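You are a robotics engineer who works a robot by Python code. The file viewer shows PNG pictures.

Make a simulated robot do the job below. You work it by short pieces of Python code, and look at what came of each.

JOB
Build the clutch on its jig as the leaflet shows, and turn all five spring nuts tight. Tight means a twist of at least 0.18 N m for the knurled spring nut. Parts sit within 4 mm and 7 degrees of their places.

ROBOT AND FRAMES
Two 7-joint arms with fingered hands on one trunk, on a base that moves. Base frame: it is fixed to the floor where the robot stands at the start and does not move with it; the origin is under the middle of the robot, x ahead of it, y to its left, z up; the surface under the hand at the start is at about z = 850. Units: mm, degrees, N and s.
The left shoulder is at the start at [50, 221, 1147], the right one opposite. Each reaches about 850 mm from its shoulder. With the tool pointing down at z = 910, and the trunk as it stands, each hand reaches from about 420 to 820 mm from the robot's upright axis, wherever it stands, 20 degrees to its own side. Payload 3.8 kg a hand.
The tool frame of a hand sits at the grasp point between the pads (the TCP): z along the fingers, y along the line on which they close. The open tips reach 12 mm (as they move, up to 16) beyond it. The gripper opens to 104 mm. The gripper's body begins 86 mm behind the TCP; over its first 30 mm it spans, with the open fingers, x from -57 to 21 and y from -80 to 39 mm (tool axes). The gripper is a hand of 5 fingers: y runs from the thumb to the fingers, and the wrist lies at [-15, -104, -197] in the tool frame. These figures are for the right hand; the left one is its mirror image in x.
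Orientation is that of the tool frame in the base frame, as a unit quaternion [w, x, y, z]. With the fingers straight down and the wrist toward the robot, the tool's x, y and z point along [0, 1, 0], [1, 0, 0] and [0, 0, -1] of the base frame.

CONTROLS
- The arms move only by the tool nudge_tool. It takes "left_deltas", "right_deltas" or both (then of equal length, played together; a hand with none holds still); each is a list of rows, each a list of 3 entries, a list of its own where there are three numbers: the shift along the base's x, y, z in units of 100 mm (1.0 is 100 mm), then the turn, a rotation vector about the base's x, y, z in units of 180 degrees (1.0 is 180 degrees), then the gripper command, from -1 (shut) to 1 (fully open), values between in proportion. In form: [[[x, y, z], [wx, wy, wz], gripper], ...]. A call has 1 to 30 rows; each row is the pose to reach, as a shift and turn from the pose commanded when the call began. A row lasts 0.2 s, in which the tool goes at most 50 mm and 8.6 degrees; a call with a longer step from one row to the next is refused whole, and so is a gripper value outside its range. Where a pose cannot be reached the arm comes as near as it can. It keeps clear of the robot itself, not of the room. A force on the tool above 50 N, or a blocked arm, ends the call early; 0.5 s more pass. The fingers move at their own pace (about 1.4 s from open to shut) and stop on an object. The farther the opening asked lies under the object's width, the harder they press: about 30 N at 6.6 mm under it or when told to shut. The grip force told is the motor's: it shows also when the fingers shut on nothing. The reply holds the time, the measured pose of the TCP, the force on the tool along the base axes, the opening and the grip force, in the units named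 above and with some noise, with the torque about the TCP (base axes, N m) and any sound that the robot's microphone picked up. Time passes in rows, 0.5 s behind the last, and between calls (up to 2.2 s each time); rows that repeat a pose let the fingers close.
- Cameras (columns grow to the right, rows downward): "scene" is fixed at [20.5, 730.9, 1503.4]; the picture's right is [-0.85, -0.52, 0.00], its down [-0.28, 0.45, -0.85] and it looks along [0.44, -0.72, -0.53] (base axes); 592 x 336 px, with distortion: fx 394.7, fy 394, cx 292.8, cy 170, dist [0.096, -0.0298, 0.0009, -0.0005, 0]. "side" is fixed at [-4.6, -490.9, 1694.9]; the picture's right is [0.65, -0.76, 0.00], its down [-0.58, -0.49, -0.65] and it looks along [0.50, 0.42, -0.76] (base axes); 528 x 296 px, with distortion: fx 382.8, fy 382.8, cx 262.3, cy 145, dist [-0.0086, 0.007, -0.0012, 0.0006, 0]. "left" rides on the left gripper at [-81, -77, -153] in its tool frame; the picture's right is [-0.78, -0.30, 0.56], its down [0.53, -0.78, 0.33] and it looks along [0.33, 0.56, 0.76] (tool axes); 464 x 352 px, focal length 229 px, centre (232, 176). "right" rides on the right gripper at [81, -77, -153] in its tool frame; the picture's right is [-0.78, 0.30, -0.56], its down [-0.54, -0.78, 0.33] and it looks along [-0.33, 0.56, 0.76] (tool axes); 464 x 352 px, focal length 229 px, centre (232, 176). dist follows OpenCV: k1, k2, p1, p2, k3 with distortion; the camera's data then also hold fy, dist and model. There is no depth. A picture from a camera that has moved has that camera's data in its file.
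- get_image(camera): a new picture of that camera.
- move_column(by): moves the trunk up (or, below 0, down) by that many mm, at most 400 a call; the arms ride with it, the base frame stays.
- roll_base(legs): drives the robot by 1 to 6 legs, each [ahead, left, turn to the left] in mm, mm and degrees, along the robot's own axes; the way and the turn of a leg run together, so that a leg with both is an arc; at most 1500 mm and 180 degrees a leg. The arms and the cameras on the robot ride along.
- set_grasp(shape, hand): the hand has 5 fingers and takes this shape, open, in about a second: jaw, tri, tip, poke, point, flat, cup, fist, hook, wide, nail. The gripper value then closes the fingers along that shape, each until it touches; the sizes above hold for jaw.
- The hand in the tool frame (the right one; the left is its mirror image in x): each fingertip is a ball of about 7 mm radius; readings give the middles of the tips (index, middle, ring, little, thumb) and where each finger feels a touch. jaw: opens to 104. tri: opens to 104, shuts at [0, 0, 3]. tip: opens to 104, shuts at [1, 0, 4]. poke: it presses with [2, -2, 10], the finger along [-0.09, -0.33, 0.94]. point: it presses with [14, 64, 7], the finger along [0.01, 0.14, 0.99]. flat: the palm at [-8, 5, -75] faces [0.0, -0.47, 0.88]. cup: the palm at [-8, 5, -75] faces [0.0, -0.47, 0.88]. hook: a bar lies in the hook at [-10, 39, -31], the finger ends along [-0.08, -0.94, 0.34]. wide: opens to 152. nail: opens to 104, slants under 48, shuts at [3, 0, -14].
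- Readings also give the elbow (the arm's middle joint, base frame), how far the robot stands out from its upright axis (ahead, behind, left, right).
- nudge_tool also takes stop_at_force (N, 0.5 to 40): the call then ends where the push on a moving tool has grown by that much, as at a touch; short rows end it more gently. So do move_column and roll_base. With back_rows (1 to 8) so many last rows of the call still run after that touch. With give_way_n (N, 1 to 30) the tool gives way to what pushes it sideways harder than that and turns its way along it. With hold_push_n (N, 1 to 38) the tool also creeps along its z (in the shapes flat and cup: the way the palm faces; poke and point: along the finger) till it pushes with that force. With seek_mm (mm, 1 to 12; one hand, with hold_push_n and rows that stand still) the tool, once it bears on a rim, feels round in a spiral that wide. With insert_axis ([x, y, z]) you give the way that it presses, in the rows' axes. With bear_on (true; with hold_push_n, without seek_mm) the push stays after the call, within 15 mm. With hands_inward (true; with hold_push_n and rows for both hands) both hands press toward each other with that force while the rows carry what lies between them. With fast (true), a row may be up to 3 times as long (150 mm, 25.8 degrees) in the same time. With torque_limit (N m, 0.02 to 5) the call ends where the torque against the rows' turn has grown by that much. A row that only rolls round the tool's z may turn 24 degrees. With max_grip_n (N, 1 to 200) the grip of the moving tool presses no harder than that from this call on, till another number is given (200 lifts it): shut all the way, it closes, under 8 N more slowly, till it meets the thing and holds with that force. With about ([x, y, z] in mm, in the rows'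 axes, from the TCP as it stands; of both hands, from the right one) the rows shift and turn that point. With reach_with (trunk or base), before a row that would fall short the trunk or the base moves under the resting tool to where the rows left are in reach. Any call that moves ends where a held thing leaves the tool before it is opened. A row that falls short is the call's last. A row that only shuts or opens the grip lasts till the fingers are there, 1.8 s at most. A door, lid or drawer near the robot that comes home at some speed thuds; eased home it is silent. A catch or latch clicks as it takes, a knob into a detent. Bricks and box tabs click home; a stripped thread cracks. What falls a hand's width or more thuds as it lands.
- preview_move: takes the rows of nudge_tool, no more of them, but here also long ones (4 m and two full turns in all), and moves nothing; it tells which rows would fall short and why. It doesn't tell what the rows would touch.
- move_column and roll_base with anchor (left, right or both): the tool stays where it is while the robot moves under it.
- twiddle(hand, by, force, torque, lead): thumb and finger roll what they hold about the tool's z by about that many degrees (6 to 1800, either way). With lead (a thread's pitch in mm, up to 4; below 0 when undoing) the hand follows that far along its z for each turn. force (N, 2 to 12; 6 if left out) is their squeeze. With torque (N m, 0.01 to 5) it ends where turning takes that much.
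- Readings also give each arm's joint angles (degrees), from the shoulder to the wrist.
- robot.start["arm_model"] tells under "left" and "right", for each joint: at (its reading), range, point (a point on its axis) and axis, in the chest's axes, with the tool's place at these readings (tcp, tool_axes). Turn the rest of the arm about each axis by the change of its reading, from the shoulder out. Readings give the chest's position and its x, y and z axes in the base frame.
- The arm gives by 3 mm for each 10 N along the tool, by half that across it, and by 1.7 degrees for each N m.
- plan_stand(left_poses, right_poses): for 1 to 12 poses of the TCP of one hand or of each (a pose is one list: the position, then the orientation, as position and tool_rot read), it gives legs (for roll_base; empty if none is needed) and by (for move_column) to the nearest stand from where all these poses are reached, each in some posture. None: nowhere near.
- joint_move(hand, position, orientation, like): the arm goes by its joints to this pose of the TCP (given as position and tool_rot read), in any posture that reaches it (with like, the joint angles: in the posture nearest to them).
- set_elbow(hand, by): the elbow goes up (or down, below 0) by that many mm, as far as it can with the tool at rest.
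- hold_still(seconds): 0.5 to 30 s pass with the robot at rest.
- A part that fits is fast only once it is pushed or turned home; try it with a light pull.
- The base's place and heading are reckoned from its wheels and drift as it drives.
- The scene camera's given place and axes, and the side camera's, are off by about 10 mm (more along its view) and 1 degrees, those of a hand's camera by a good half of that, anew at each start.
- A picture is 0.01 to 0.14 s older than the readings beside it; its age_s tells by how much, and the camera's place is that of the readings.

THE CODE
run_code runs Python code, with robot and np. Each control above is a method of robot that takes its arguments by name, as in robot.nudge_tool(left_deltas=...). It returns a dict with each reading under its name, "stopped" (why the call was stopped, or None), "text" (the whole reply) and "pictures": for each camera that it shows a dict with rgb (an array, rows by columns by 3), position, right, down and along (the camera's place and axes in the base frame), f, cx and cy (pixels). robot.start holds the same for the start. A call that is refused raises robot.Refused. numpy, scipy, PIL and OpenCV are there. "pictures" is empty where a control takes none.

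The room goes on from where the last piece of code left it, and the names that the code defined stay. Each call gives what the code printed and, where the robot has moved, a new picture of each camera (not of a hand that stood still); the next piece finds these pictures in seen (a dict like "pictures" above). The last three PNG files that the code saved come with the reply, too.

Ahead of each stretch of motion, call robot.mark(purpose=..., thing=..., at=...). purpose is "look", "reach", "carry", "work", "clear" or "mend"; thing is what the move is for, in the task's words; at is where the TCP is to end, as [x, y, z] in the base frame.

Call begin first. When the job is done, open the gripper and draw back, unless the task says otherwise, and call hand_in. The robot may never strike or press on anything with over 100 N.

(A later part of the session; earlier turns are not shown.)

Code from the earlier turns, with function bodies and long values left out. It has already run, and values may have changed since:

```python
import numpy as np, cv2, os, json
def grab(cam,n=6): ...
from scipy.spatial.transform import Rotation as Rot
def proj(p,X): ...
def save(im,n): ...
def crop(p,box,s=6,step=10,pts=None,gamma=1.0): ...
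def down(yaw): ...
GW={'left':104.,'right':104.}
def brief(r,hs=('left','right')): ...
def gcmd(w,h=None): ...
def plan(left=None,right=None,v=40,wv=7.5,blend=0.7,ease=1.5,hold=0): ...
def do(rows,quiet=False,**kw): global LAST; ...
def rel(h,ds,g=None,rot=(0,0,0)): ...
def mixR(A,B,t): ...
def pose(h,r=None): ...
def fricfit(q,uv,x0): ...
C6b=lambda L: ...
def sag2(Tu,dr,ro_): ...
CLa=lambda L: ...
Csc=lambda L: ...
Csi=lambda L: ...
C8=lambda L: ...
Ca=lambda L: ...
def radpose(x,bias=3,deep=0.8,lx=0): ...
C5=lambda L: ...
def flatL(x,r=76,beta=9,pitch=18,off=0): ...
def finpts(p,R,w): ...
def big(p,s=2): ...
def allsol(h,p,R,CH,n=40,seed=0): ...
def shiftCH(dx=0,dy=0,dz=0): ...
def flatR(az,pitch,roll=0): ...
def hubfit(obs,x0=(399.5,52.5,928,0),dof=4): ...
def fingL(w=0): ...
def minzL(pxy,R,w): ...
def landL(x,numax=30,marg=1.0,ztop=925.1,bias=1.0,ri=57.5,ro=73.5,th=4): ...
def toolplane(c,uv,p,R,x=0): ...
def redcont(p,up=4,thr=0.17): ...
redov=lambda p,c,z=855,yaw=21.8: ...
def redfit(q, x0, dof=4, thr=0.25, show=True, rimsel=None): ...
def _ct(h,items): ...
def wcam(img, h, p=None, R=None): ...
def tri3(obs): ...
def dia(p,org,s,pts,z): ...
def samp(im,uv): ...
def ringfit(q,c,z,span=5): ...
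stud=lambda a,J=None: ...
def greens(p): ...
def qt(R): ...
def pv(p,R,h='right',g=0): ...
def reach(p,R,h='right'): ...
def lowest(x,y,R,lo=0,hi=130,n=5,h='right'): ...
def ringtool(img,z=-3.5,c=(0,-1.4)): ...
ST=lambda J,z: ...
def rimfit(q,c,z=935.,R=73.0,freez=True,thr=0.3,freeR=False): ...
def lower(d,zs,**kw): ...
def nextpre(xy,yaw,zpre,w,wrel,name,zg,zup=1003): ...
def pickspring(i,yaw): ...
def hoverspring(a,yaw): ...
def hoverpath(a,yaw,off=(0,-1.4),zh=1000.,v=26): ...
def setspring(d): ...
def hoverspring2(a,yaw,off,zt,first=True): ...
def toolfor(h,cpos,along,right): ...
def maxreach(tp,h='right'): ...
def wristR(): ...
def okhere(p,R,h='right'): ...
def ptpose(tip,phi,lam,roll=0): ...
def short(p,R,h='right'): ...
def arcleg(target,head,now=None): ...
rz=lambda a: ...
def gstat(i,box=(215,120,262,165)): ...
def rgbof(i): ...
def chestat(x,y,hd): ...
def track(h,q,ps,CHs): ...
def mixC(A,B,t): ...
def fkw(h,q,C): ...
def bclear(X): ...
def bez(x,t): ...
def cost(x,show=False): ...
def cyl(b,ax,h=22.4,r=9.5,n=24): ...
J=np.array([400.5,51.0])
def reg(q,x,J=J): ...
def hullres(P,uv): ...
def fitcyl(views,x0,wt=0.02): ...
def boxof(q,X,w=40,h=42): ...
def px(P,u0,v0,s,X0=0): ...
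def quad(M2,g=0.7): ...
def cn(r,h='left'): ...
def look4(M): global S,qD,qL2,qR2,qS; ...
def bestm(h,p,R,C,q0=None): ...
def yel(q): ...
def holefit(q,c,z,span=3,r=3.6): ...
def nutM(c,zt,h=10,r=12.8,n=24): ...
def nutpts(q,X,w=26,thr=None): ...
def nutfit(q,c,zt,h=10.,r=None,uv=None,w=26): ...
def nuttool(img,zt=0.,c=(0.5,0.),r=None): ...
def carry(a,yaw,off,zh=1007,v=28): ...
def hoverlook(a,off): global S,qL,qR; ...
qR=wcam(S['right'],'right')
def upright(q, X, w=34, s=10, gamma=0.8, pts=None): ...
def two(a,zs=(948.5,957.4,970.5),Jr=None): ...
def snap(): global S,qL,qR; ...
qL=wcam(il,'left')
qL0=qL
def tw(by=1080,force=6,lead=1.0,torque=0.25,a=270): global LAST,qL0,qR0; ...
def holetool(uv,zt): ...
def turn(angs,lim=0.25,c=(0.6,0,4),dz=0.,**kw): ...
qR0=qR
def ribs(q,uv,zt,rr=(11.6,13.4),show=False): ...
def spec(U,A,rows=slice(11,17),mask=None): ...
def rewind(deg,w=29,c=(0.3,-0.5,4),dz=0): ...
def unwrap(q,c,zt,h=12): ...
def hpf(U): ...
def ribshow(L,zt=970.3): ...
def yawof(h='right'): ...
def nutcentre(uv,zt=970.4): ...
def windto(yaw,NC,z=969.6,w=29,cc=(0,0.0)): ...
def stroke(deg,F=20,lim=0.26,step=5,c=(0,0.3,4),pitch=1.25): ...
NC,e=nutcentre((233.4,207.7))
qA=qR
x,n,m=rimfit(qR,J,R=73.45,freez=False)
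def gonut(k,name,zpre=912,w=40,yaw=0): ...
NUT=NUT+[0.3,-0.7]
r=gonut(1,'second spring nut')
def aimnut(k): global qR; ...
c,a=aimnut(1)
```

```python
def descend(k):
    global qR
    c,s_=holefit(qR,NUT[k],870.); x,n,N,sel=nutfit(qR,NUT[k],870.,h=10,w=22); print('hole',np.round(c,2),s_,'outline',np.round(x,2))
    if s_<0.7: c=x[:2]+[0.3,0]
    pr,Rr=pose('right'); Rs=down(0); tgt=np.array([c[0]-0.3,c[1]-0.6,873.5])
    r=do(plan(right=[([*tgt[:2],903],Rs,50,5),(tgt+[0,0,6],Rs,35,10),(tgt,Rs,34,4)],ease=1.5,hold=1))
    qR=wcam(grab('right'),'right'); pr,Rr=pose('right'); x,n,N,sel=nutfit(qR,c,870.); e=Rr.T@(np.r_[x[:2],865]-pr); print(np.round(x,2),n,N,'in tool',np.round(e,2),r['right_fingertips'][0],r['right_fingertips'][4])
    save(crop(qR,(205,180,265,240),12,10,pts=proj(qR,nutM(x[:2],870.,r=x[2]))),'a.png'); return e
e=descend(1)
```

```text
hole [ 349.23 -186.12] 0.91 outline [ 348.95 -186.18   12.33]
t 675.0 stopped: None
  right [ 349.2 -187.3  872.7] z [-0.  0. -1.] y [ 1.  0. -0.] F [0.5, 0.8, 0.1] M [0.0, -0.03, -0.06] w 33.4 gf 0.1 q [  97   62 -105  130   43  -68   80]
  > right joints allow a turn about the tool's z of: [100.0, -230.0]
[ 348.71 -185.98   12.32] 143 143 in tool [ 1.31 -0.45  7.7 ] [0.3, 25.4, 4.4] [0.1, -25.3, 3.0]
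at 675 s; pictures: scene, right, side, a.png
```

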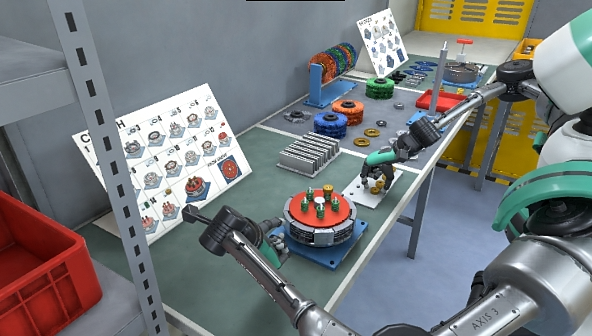

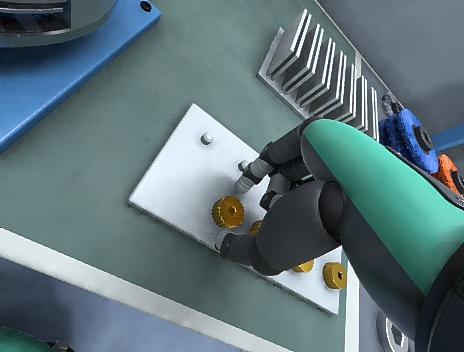

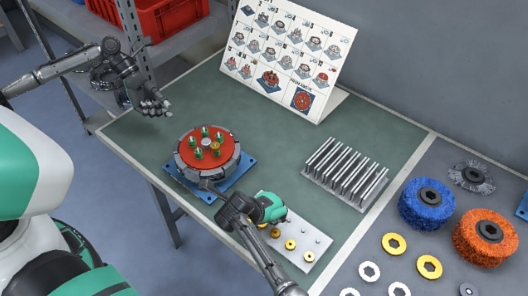

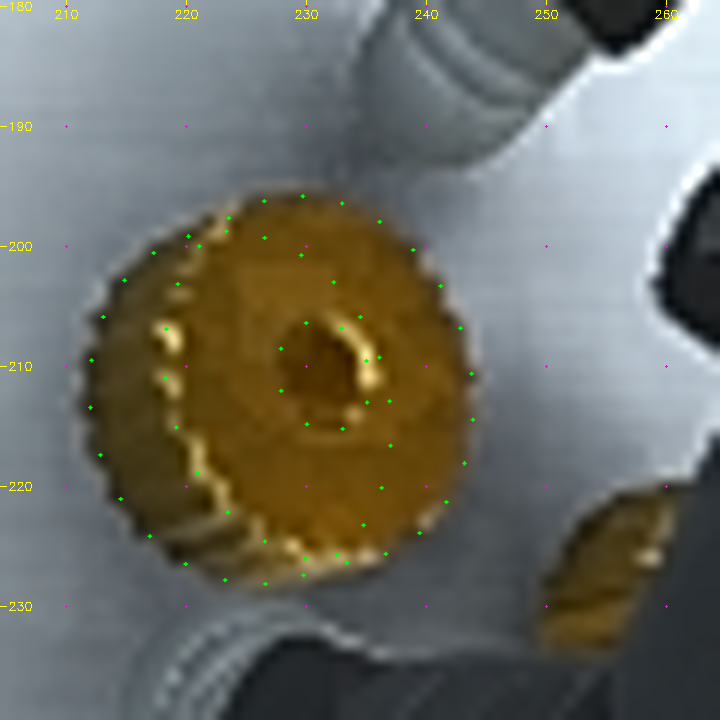

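```python
HUBA=-2.0
def grip(e,name):
    pr,Rr=pose('right'); d=Rr[:2,:2]@(e[:2]-[0.6,-0.5])*0.8; dz=870.9-pr[2]
    r=do({'right_deltas':[[[d[0]/100,d[1]/100,dz/100],[0,0,0],g] for g in [gcmd(30,'right')]+[-1]*4]},max_grip_n=4); print(r['right_fingertips'][0],r['right_fingertips'][4])
    ok=r['right_touch'][0] is not None and r['right_touch'][4] is not None
    if not ok: return None
    zb=pose('right')[0][2]-858.3; i0=grab('right'); o0=nuttool(i0,zb-10)[0]
    robot.mark(purpose='carry',thing=name,at=[*map(float,pr[:2]),890])
    r=do(rel('right',[(0,0,z) for z in (2,6,12,18)],g=0)); i1=grab('right'); o=nuttool(i1,zb-10); print(o0,o[:3],zb)
    save(np.hstack([crop(i,(205,180,265,240),12,10,pts=proj(o[3],nutM(o[4][:2],1000-zb+10,r=o[4][2]))) for i in (i0,i1)]),'b.png')
    ok=r['right_touch'][0] is not None and r['right_touch'][4] is not None and np.abs(o[0][:2]-o0[:2]).max()<1.2
    return (o[0][:2],zb,i1) if ok else None
def carry(a,yaw,off,zh=1009,v=28):
    pr,Rr=pose('right'); Rd=down(yaw); ph=np.array([*(stud(a+HUBA,J)+[0.5,-0.8]-Rd[:2,:2]@off),zh])
    rows=plan(right=[(pr+[3,12,36],mixR(Rr,Rd,0.05),0),([372,-105,975],mixR(Rr,Rd,0.35),0),([390,-50,1012],mixR(Rr,Rd,0.6),0),(ph+[0,-6,5],Rd,0),(ph,Rd,0,10)],v=v,wv=6.5,blend=0.9,ease=2)
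    robot.mark(purpose='carry',thing='spring nut',at=[*map(float,ph[:2]),973]); return do(rows)
def hoverlook(a,off,zb):
    snap(); pr,Rr=pose('right'); x,n,m=rimfit(qR,J,R=73.45,freez=False); Jr=x[:2]
    d=stud(a+HUBA,Jr)-(pr[:2]+Rr[:2,:2]@off+Rr[:2,2]*12); print('hub',np.round(Jr,1),n,m,'shift',np.round(d,1),'tip px',np.round(proj(qR,np.array([[*stud(a+HUBA,Jr),970.5]])),1))
    P=np.array([[*stud(b+HUBA,Jr),970.5] for b in (54,126,198,270,342)])
    save(np.hstack([crop(qR,(190,182,258,250),10,10,pts=proj(qR,np.vstack([P,nutM(pr[:2]+Rr[:2,:2]@off,pr[2]-zb+10)]))),upright(qL,[*stud(a,J),982])]),'a.png'); return d,Jr
G=grip(e,'second spring nut')
if G:
    off,zb,iheld=G; r=carry(54,-25,off); d,Jr=hoverlook(54,off,zb)
```

```text
t 676.7 stopped: None
  right [ 349.6 -186.5  873.2] z [-0.  0. -1.] y [ 1.  0. -0.] F [0.4, 0.4, -0.2] M [-0.04, -0.01, -0.02] w 21.5 gf 3.6 q [  96   62 -105  130   42  -68   80]
  > left_mean force: [0.23, -0.05, -0.04]
  > right_mean force: [-0.2, -0.25, 0.13]
  > right_touch: [[1.0, 12.3, 3.6], -, -, -, [1.1, -12.6, 3.3]]
  > right joints allow a turn about the tool's z of: [100.0, -230.0]
[1.1, 16.4, 4.2] [-0.2, -18.7, 3.0]
t 678.0 stopped: None
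  right [ 349.  -185.7  890.4] z [-0.  0. -1.] y [ 1.  0. -0.] F [-0.4, 0.4, -0.5] M [-0.02, 0.01, 0.01] w 21.2 gf 3.6 q [  98   62 -103  130   45  -70   79]
  > right_touch: [[0.5, 11.6, 3.9], -, -, -, [1.0, -12.8, 3.2]]
  > right joints allow a turn about the tool's z of: [100.0, -230.0]
[-0.86  1.85 12.58] (array([-0.32,  1.57, 12.17]), 116, 139) 14.900000000000091
t 681.4 stopped: None
  right [ 422.9   80.1 1006.4] z [ 0.01 -0.   -1.  ] y [ 0.91 -0.42  0.01] F [-0.1, -0.2, -0.3] M [0.01, -0.02, -0.01] w 21.2 gf 3.5 q [106  -3 -92  76  62 -98 101]
  > right_touch: [[1.2, 11.8, 4.2], -, -, -, [1.2, -12.6, 3.4]]
  > right joints allow a turn about the tool's z of: [40.0, -150.0]
hub [401.2  49.7] 264 0.24 shift [0.  0.4] tip px [[213.2 217.1]]
at 681 s; pictures: scene, right, side, b.png, a.png
```

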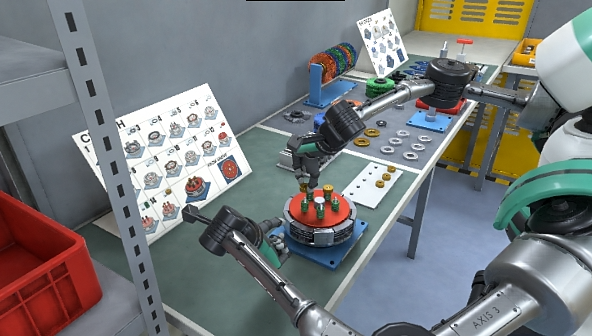

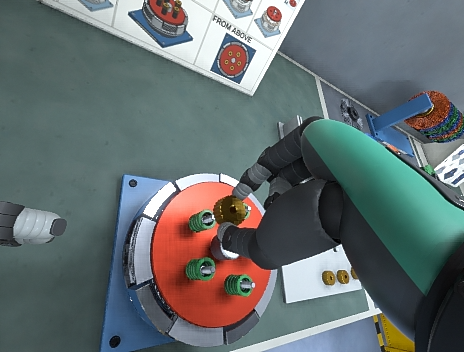

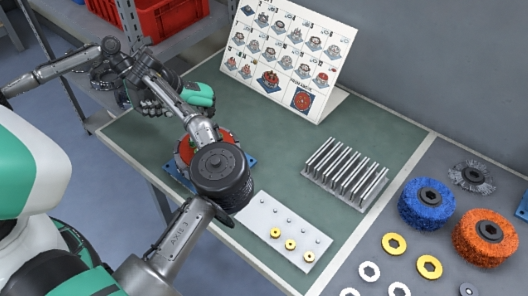

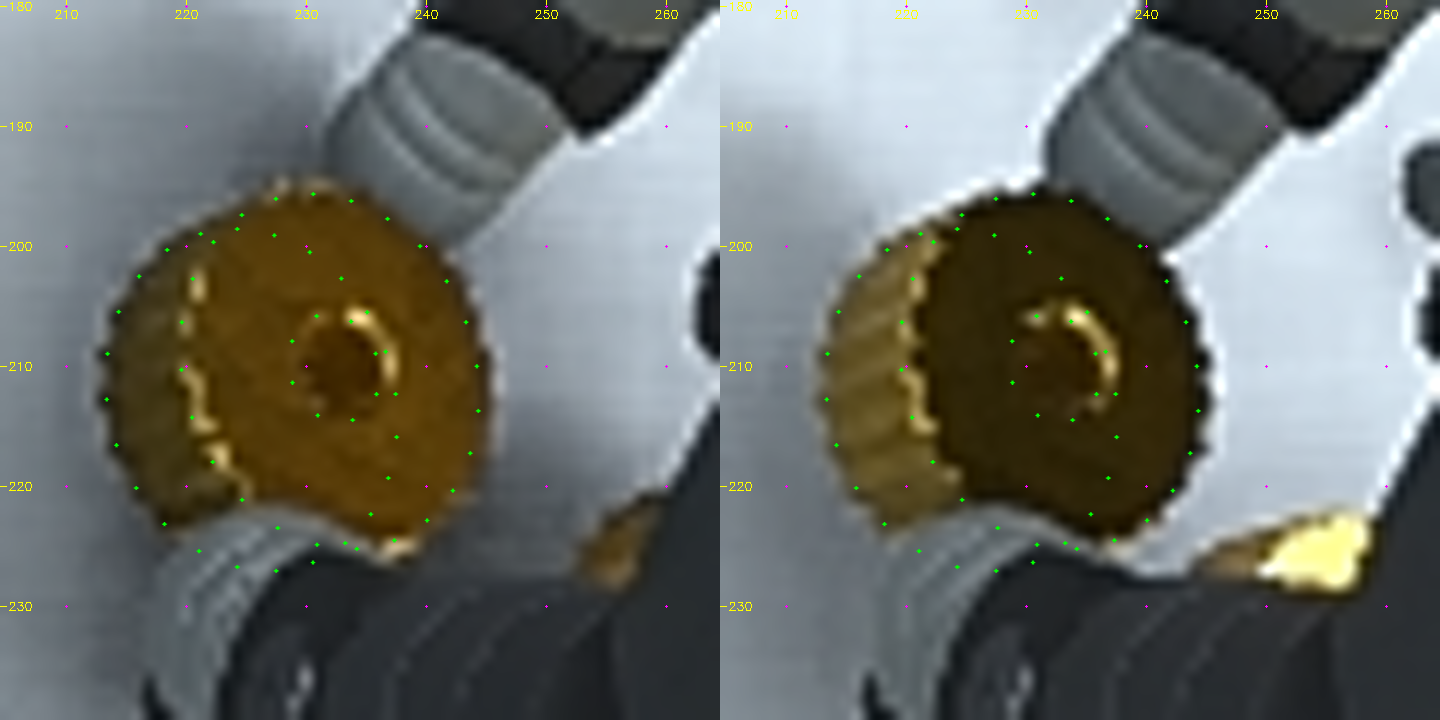

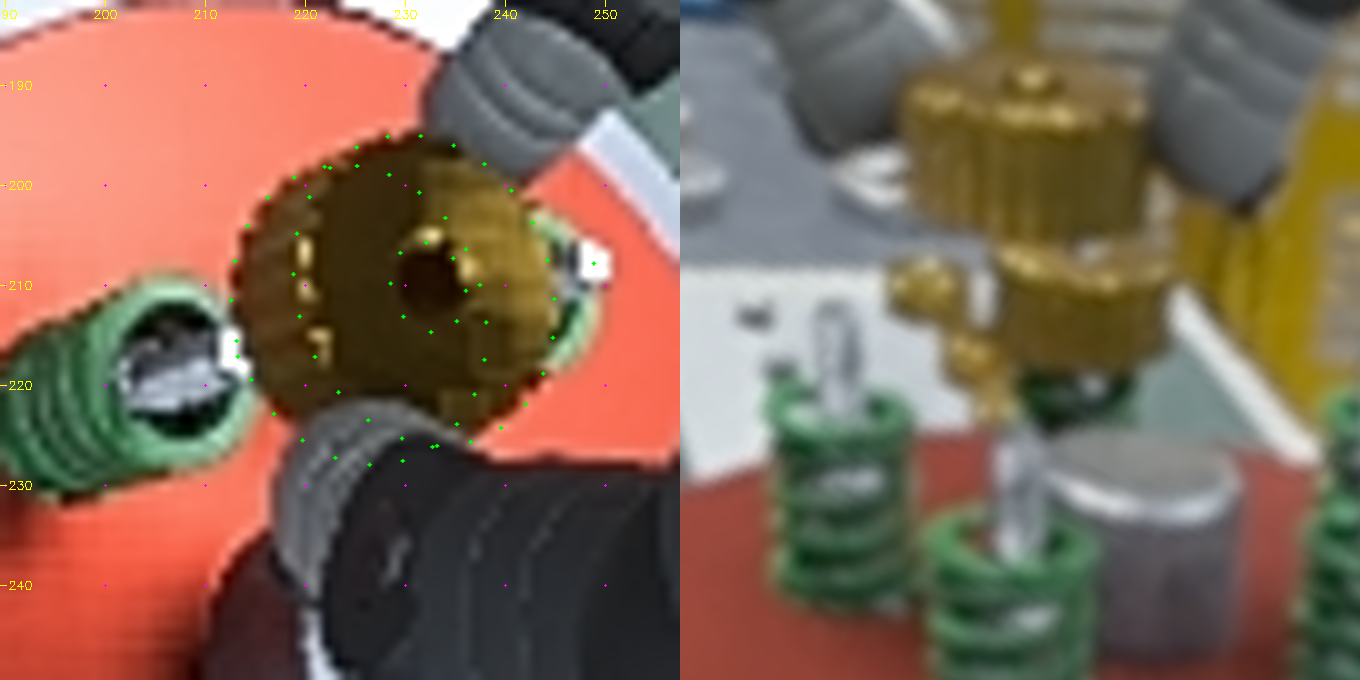

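```python
zb=12.3; off=nuttool(iheld,zb-10)[0][:2]; pr,Rr=pose('right'); d=stud(54+HUBA,Jr)-(pr[:2]+Rr[:2,:2]@off+Rr[:2,2]*12); print(off,d)
def tolip(a,d,off,zb):
    pr,Rr=pose('right'); D=pr[2]-(970.4+zb+1.8)
    r=lower(d*0.8,[-D*k for k in (0.13,0.4,0.67,0.88,1,1)])
    snap(); pr,Rr=pose('right'); x,n,m=rimfit(qR,J,R=73.45,freez=False); d2=stud(a+HUBA,x[:2])-(pr[:2]+Rr[:2,:2]@off+Rr[:2,2]*12); print('rest',np.round(d2,2)); two(a); return d2
d2=tolip(54,d,off,zb)
```

```text
[0.97 0.26] [ 0.65 -1.34]
t 682.6 stopped: None
  right [422.4  79.8 986.6] z [ 0.01 -0.   -1.  ] y [ 0.91 -0.42  0.01] F [-0.3, -1.5, -0.7] M [0.01, 0.02, 0.0] w 21.2 gf 3.8 q [105  -2 -94  77  62 -96 102]
  > right_touch: [[1.1, 12.3, 4.6], -, -, -, [0.9, -12.2, 2.4]]
  > right joints allow a turn about the tool's z of: [40.0, -150.0]
rest [-0.88 -0.93]
at 683 s; pictures: scene, right, side, a.png
```

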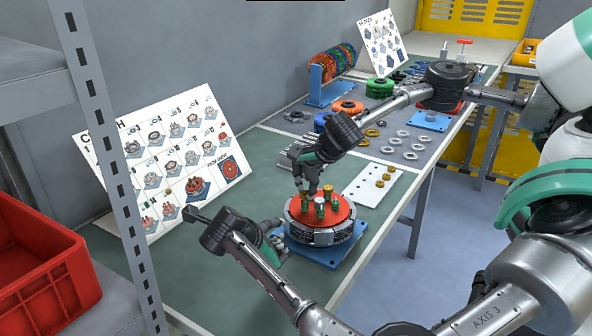

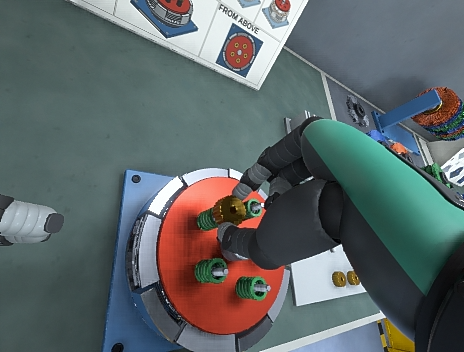

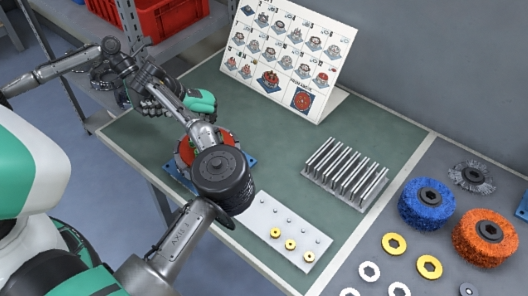

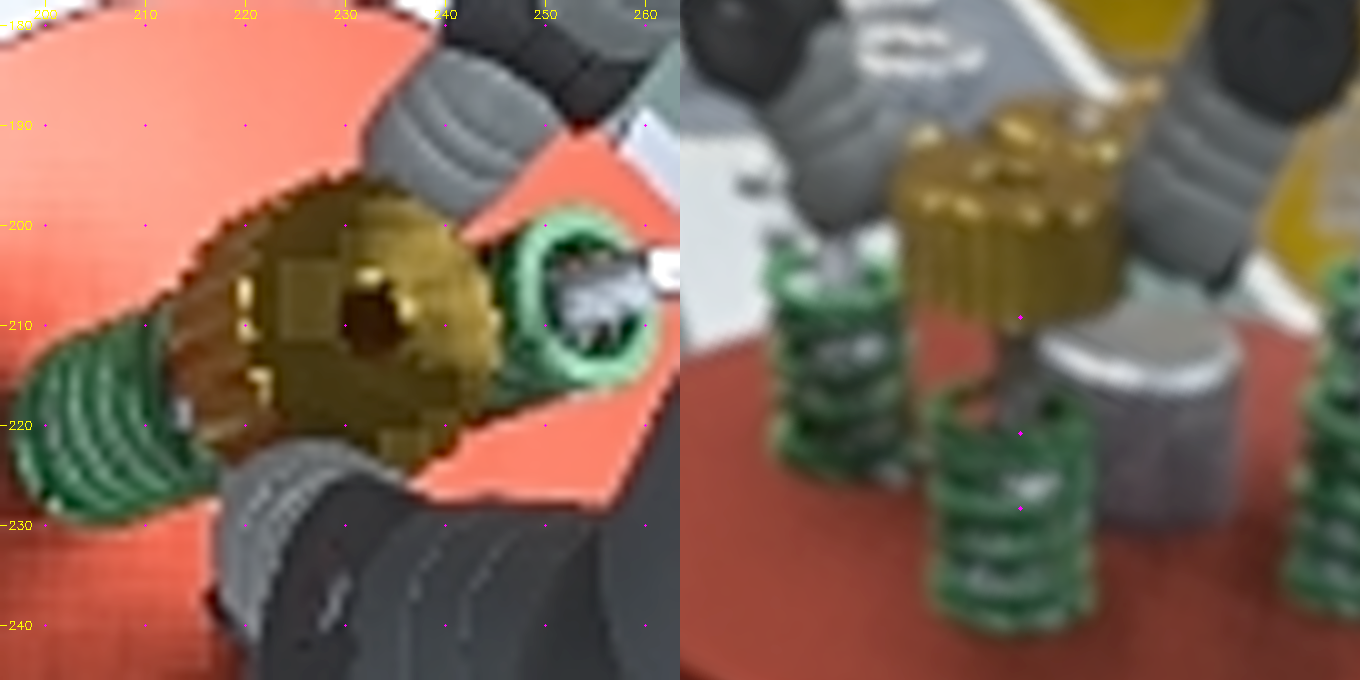

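```python
def seat(a,d,tw_=10,n=9):
    pr,Rr=pose('right'); r=lower(d,[0,-0.6],quiet=True)
    robot.mark(purpose='work',thing='spring nut',at=[float(pr[0]),float(pr[1]),973])
    rows={'right_deltas':[[[0,0,0],[0,0,-tw_*max(0,i-1)/(n-2)/180],-1] for i in range(n)]}
    r=do(rows,hold_push_n=2.5,max_grip_n=6,about=[float(v) for v in Rr@[0.7,0,4]]); print(r['right_fingertips'][0],r['right_fingertips'][4]); snap(); two(a); return r
r=seat(54,[-1.0,-0.6])
```

```text
t 685.5 stopped: None
  right [423.1  79.1 977.4] z [-0.   -0.01 -1.  ] y [ 0.82 -0.57  0.  ] F [1.5, 0.2, 0.2] M [-0.03, -0.05, 0.0] w 19.9 gf 6.3 q [ 103   -6  -94   71   62 -101  109]
  > right_touch: [[0.8, 12.0, 4.2], -, -, -, [0.2, -12.7, 3.0]]
  > right joints allow a turn about the tool's z of: [30.0, -160.0]
[-0.1, 17.5, 3.7] [-0.2, -18.7, 3.0]
at 686 s; pictures: scene, right, side, a.png
```

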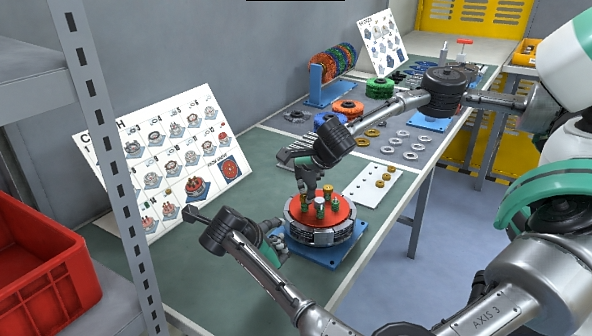

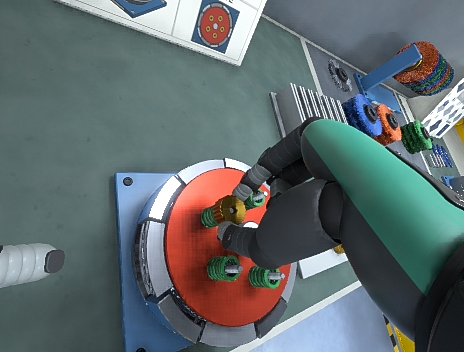

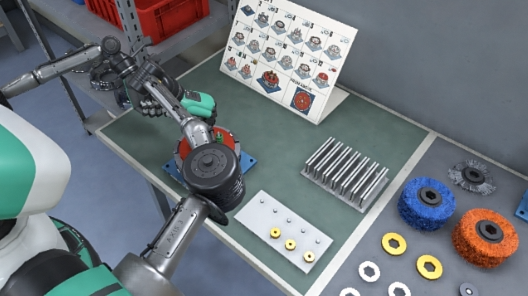

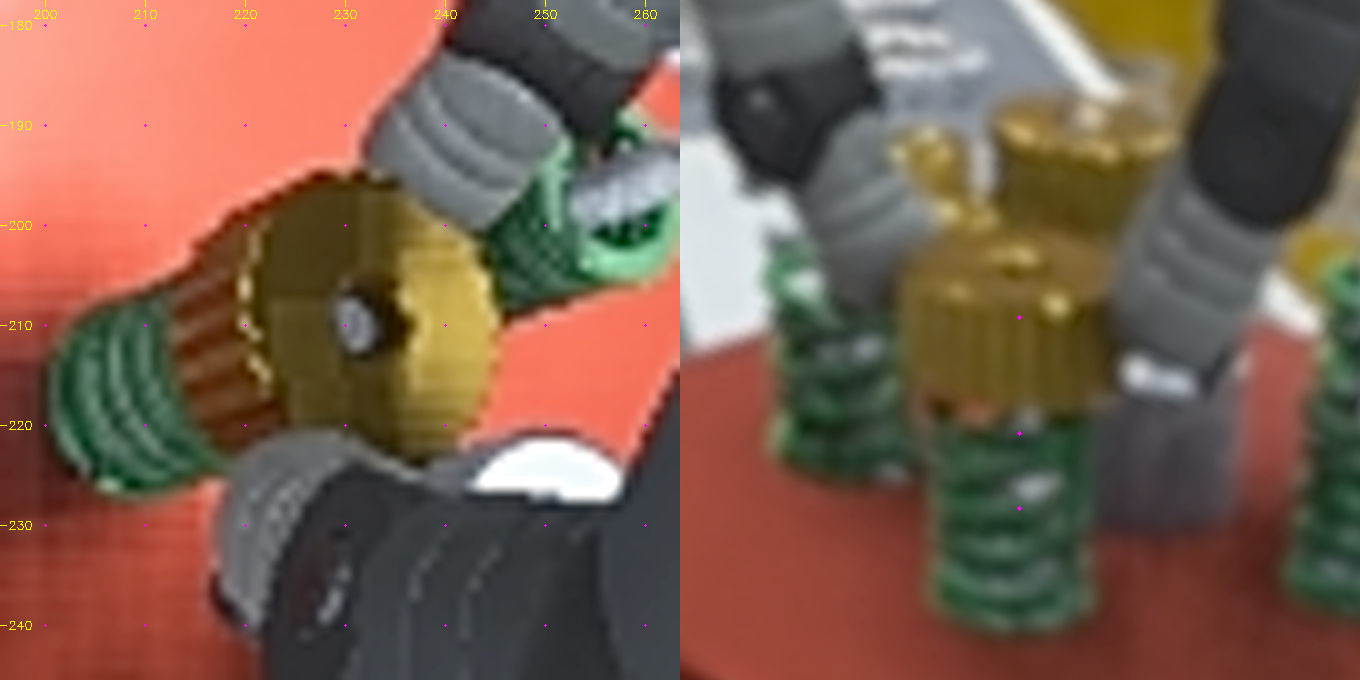

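```python
r=do({'right_deltas':[[[0,0,0],[0,0,0],-1]]*3},hold_push_n=2.5); snap()
r=tw(by=360,force=7,lead=1.7,torque=0.07,a=54)
```

```text
t 686.4 stopped: None
  right [423.2  79.2 977. ] z [-0.   -0.01 -1.  ] y [ 0.82 -0.57  0.  ] F [1.1, 1.2, 2.5] M [0.03, -0.05, -0.02] w 19.9 gf 6.2 q [ 103   -6  -94   71   62 -101  109]
  > left_mean force: [-0.03, -0.32, 0.1]
  > right_mean force: [1.28, 0.95, 1.29]
  > right_touch: [[1.0, 12.0, 3.5], -, -, -, [0.5, -13.0, 2.6]]
  > right joints allow a turn about the tool's z of: [30.0, -160.0]
['clock: 704.9', 'right_position: [422.0, 79.7, 974.6]', 'right_tool_rot: [0.002, 0.887, 0.463, -0.002]', 'right_force: [-0.2, 0.1, -0.6]', 'right_moment: [-0.02, -0.01, 0.01]', 'right_width: 24.9', 'right_grasp_force: 0.1', 'right_joint angles: [103.0, -6.5, -94.0, 71.1, 62.0, -101.0, 109.1]', 'fingers rolled: 361.0', 'strokes: 9'] [7.1, 19.9, 4.5] [-6.4, -20.8, 2.7] 54
at 705 s; pictures: scene, right, side, a.png
```

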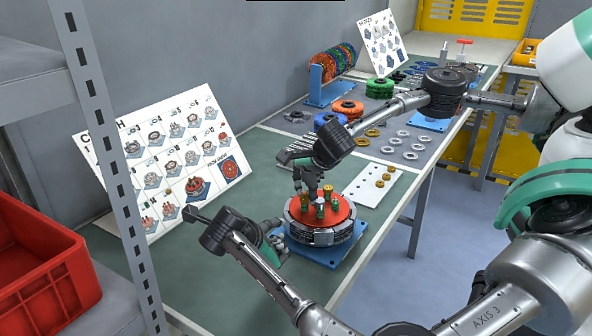

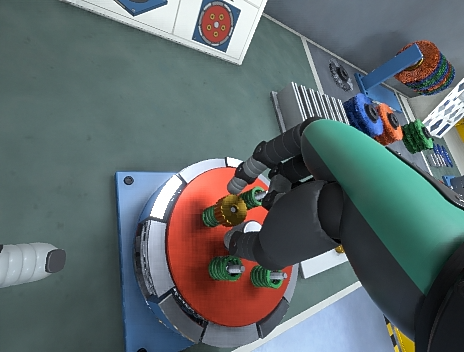

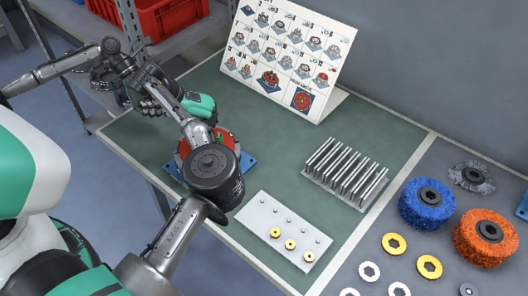

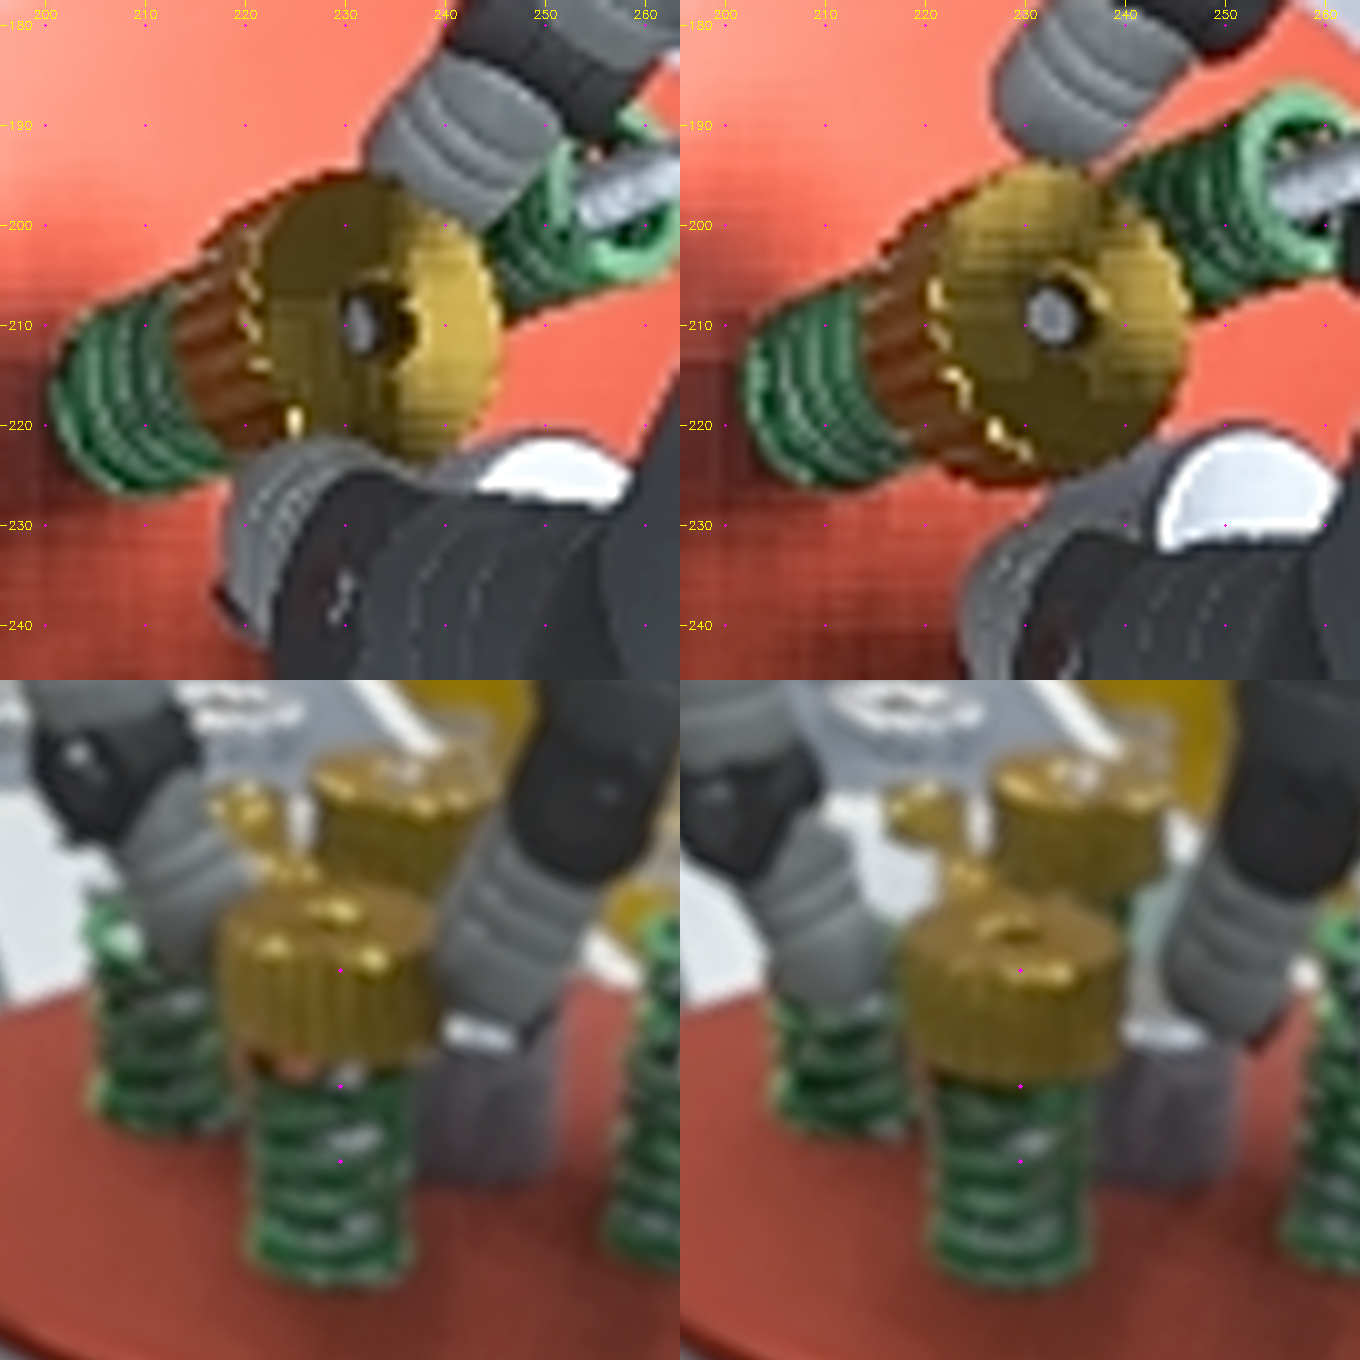

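```python
r=tw(by=540,force=7,lead=2.0,torque=0.07,a=54)
```

```text
['clock: 735.2', 'right_position: [423.4, 79.1, 970.6]', 'right_tool_rot: [0.002, 0.887, 0.463, -0.002]', 'right_force: [-0.1, 0.6, -0.4]', 'right_mean force: [-0.71, 0.08, -0.3]', 'right_moment: [0.0, 0.0, 0.0]', 'right_width: 24.8', 'right_grasp_force: 0.1', 'right_joint angles: [102.7, -6.4, -94.1, 71.1, 61.8, -100.8, 109.2]', 'fingers rolled: 542.0', 'strokes: 14'] [4.8, 21.0, 3.9] [-6.3, -21.3, 3.6] 78
at 735 s; pictures: scene, right, side, a.png
```

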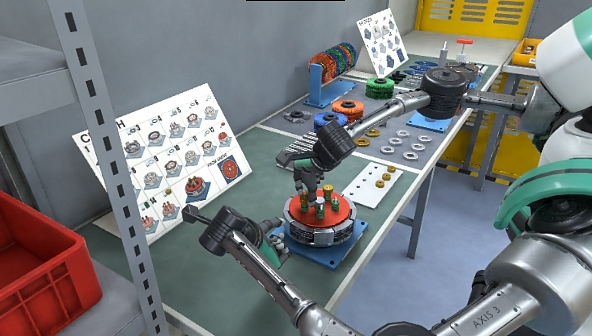

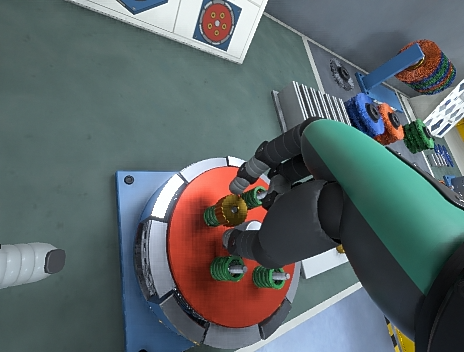

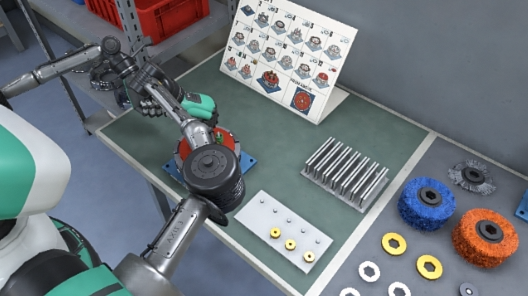

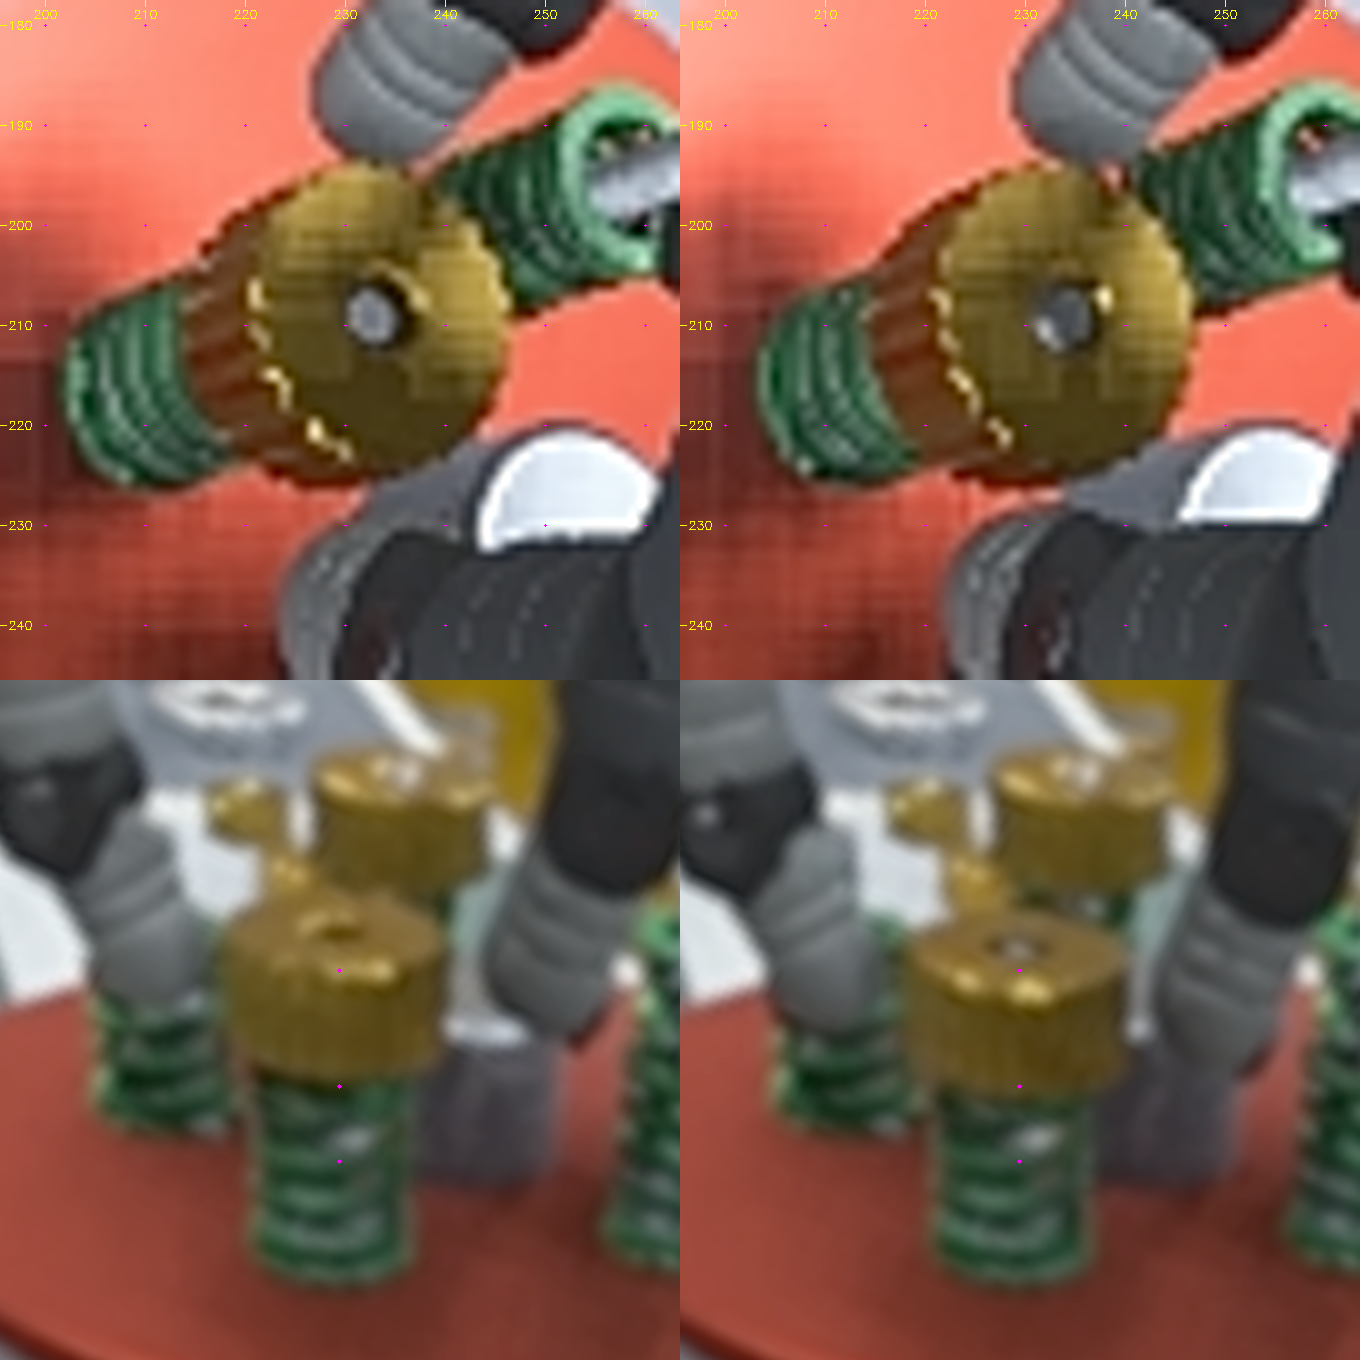

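```python
r=tw(by=360,force=10,lead=1.0,torque=0.07,a=54)
```

```text
['clock: 761.5', 'right_position: [422.6, 79.0, 969.2]', 'right_tool_rot: [0.002, 0.887, 0.463, -0.002]', 'right_force: [-0.5, 0.7, -0.4]', 'right_mean force: [-1.3, 0.95, 0.11]', 'right_moment: [-0.03, 0.02, 0.02]', 'right_width: 23.5', 'right_grasp_force: 0.0', 'right_joint angles: [102.6, -6.4, -94.2, 71.2, 61.7, -100.8, 109.3]', 'fingers rolled: 360.0', 'strokes: 12'] [6.5, 20.1, 4.1] [-6.9, -19.0, 4.1] 67
at 762 s; pictures: scene, side, a.png
```

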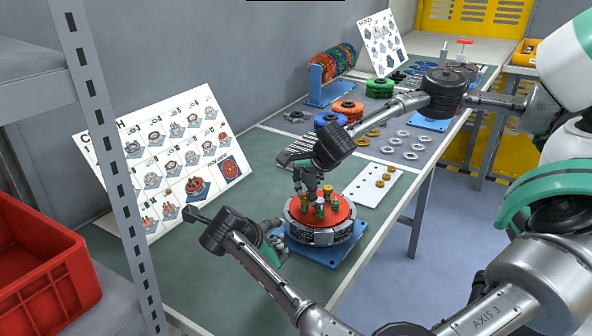

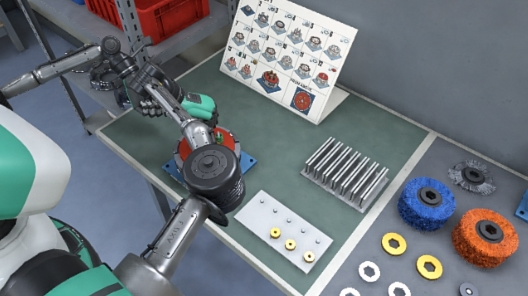

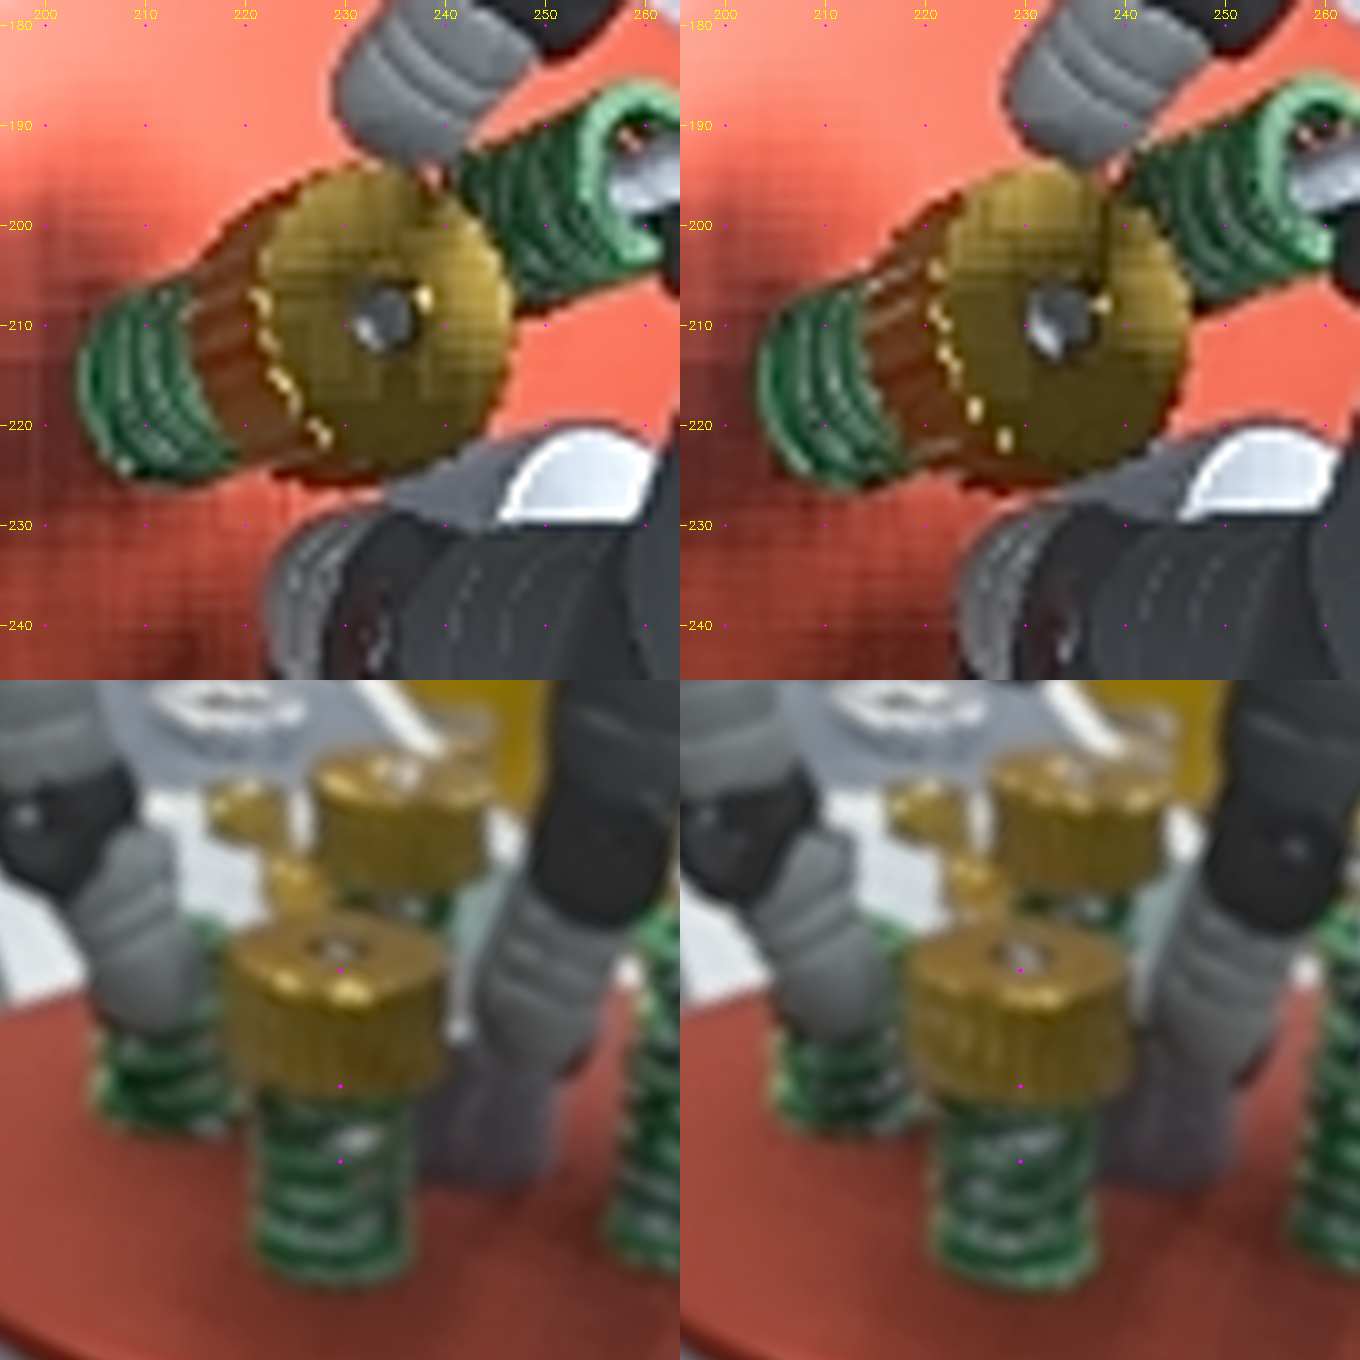

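```python
r=tw(by=180,force=12,lead=0.5,torque=0.07,a=54)
ribshow([(qR0,(233.8,209)),(qR,(233.8,209))]); import shutil; shutil.copy('a.png','b.png')
X=[*stud(54,J),965]
save(np.vstack([np.hstack([crop(q,(196,178,264,246),10,10,gamma=0.8) for q in (qR0,qR)]),np.hstack([upright(q,X) for q in (qL0,dict(qL0,rgb=qL['rgb']))])]),'a.png')
```

```text
['clock: 766.9', 'right_position: [422.5, 79.3, 968.8]', 'right_tool_rot: [0.002, 0.887, 0.463, -0.002]', 'right_force: [-0.5, 0.2, -0.5]', 'right_mean force: [-0.94, 0.03, 0.14]', 'right_moment: [-0.04, 0.01, -0.02]', 'right_width: 31.0', 'right_grasp_force: 0.0', 'right_joint angles: [102.6, -6.4, -94.2, 71.2, 61.7, -100.8, 109.3]', 'fingers rolled: 31.0', 'strokes: 1', 'stopped: the twist at the wrist rose to the torque asked for'] [0.3, 22.0, 3.4] [-1.2, -23.1, 3.1] 17
az 101 [(60.5, 18), (73.0, 36), (86.5, 15), (101.0, 28), (123.0, 12), (137.0, 26), (152.0, 20)]
az 101 [(56.5, 15), (69.0, 24), (83.0, 17), (96.0, 23), (119.0, 12), (133.5, 16), (146.5, 16)]
at 767 s; pictures: scene, right, side, b.png, a.png
```

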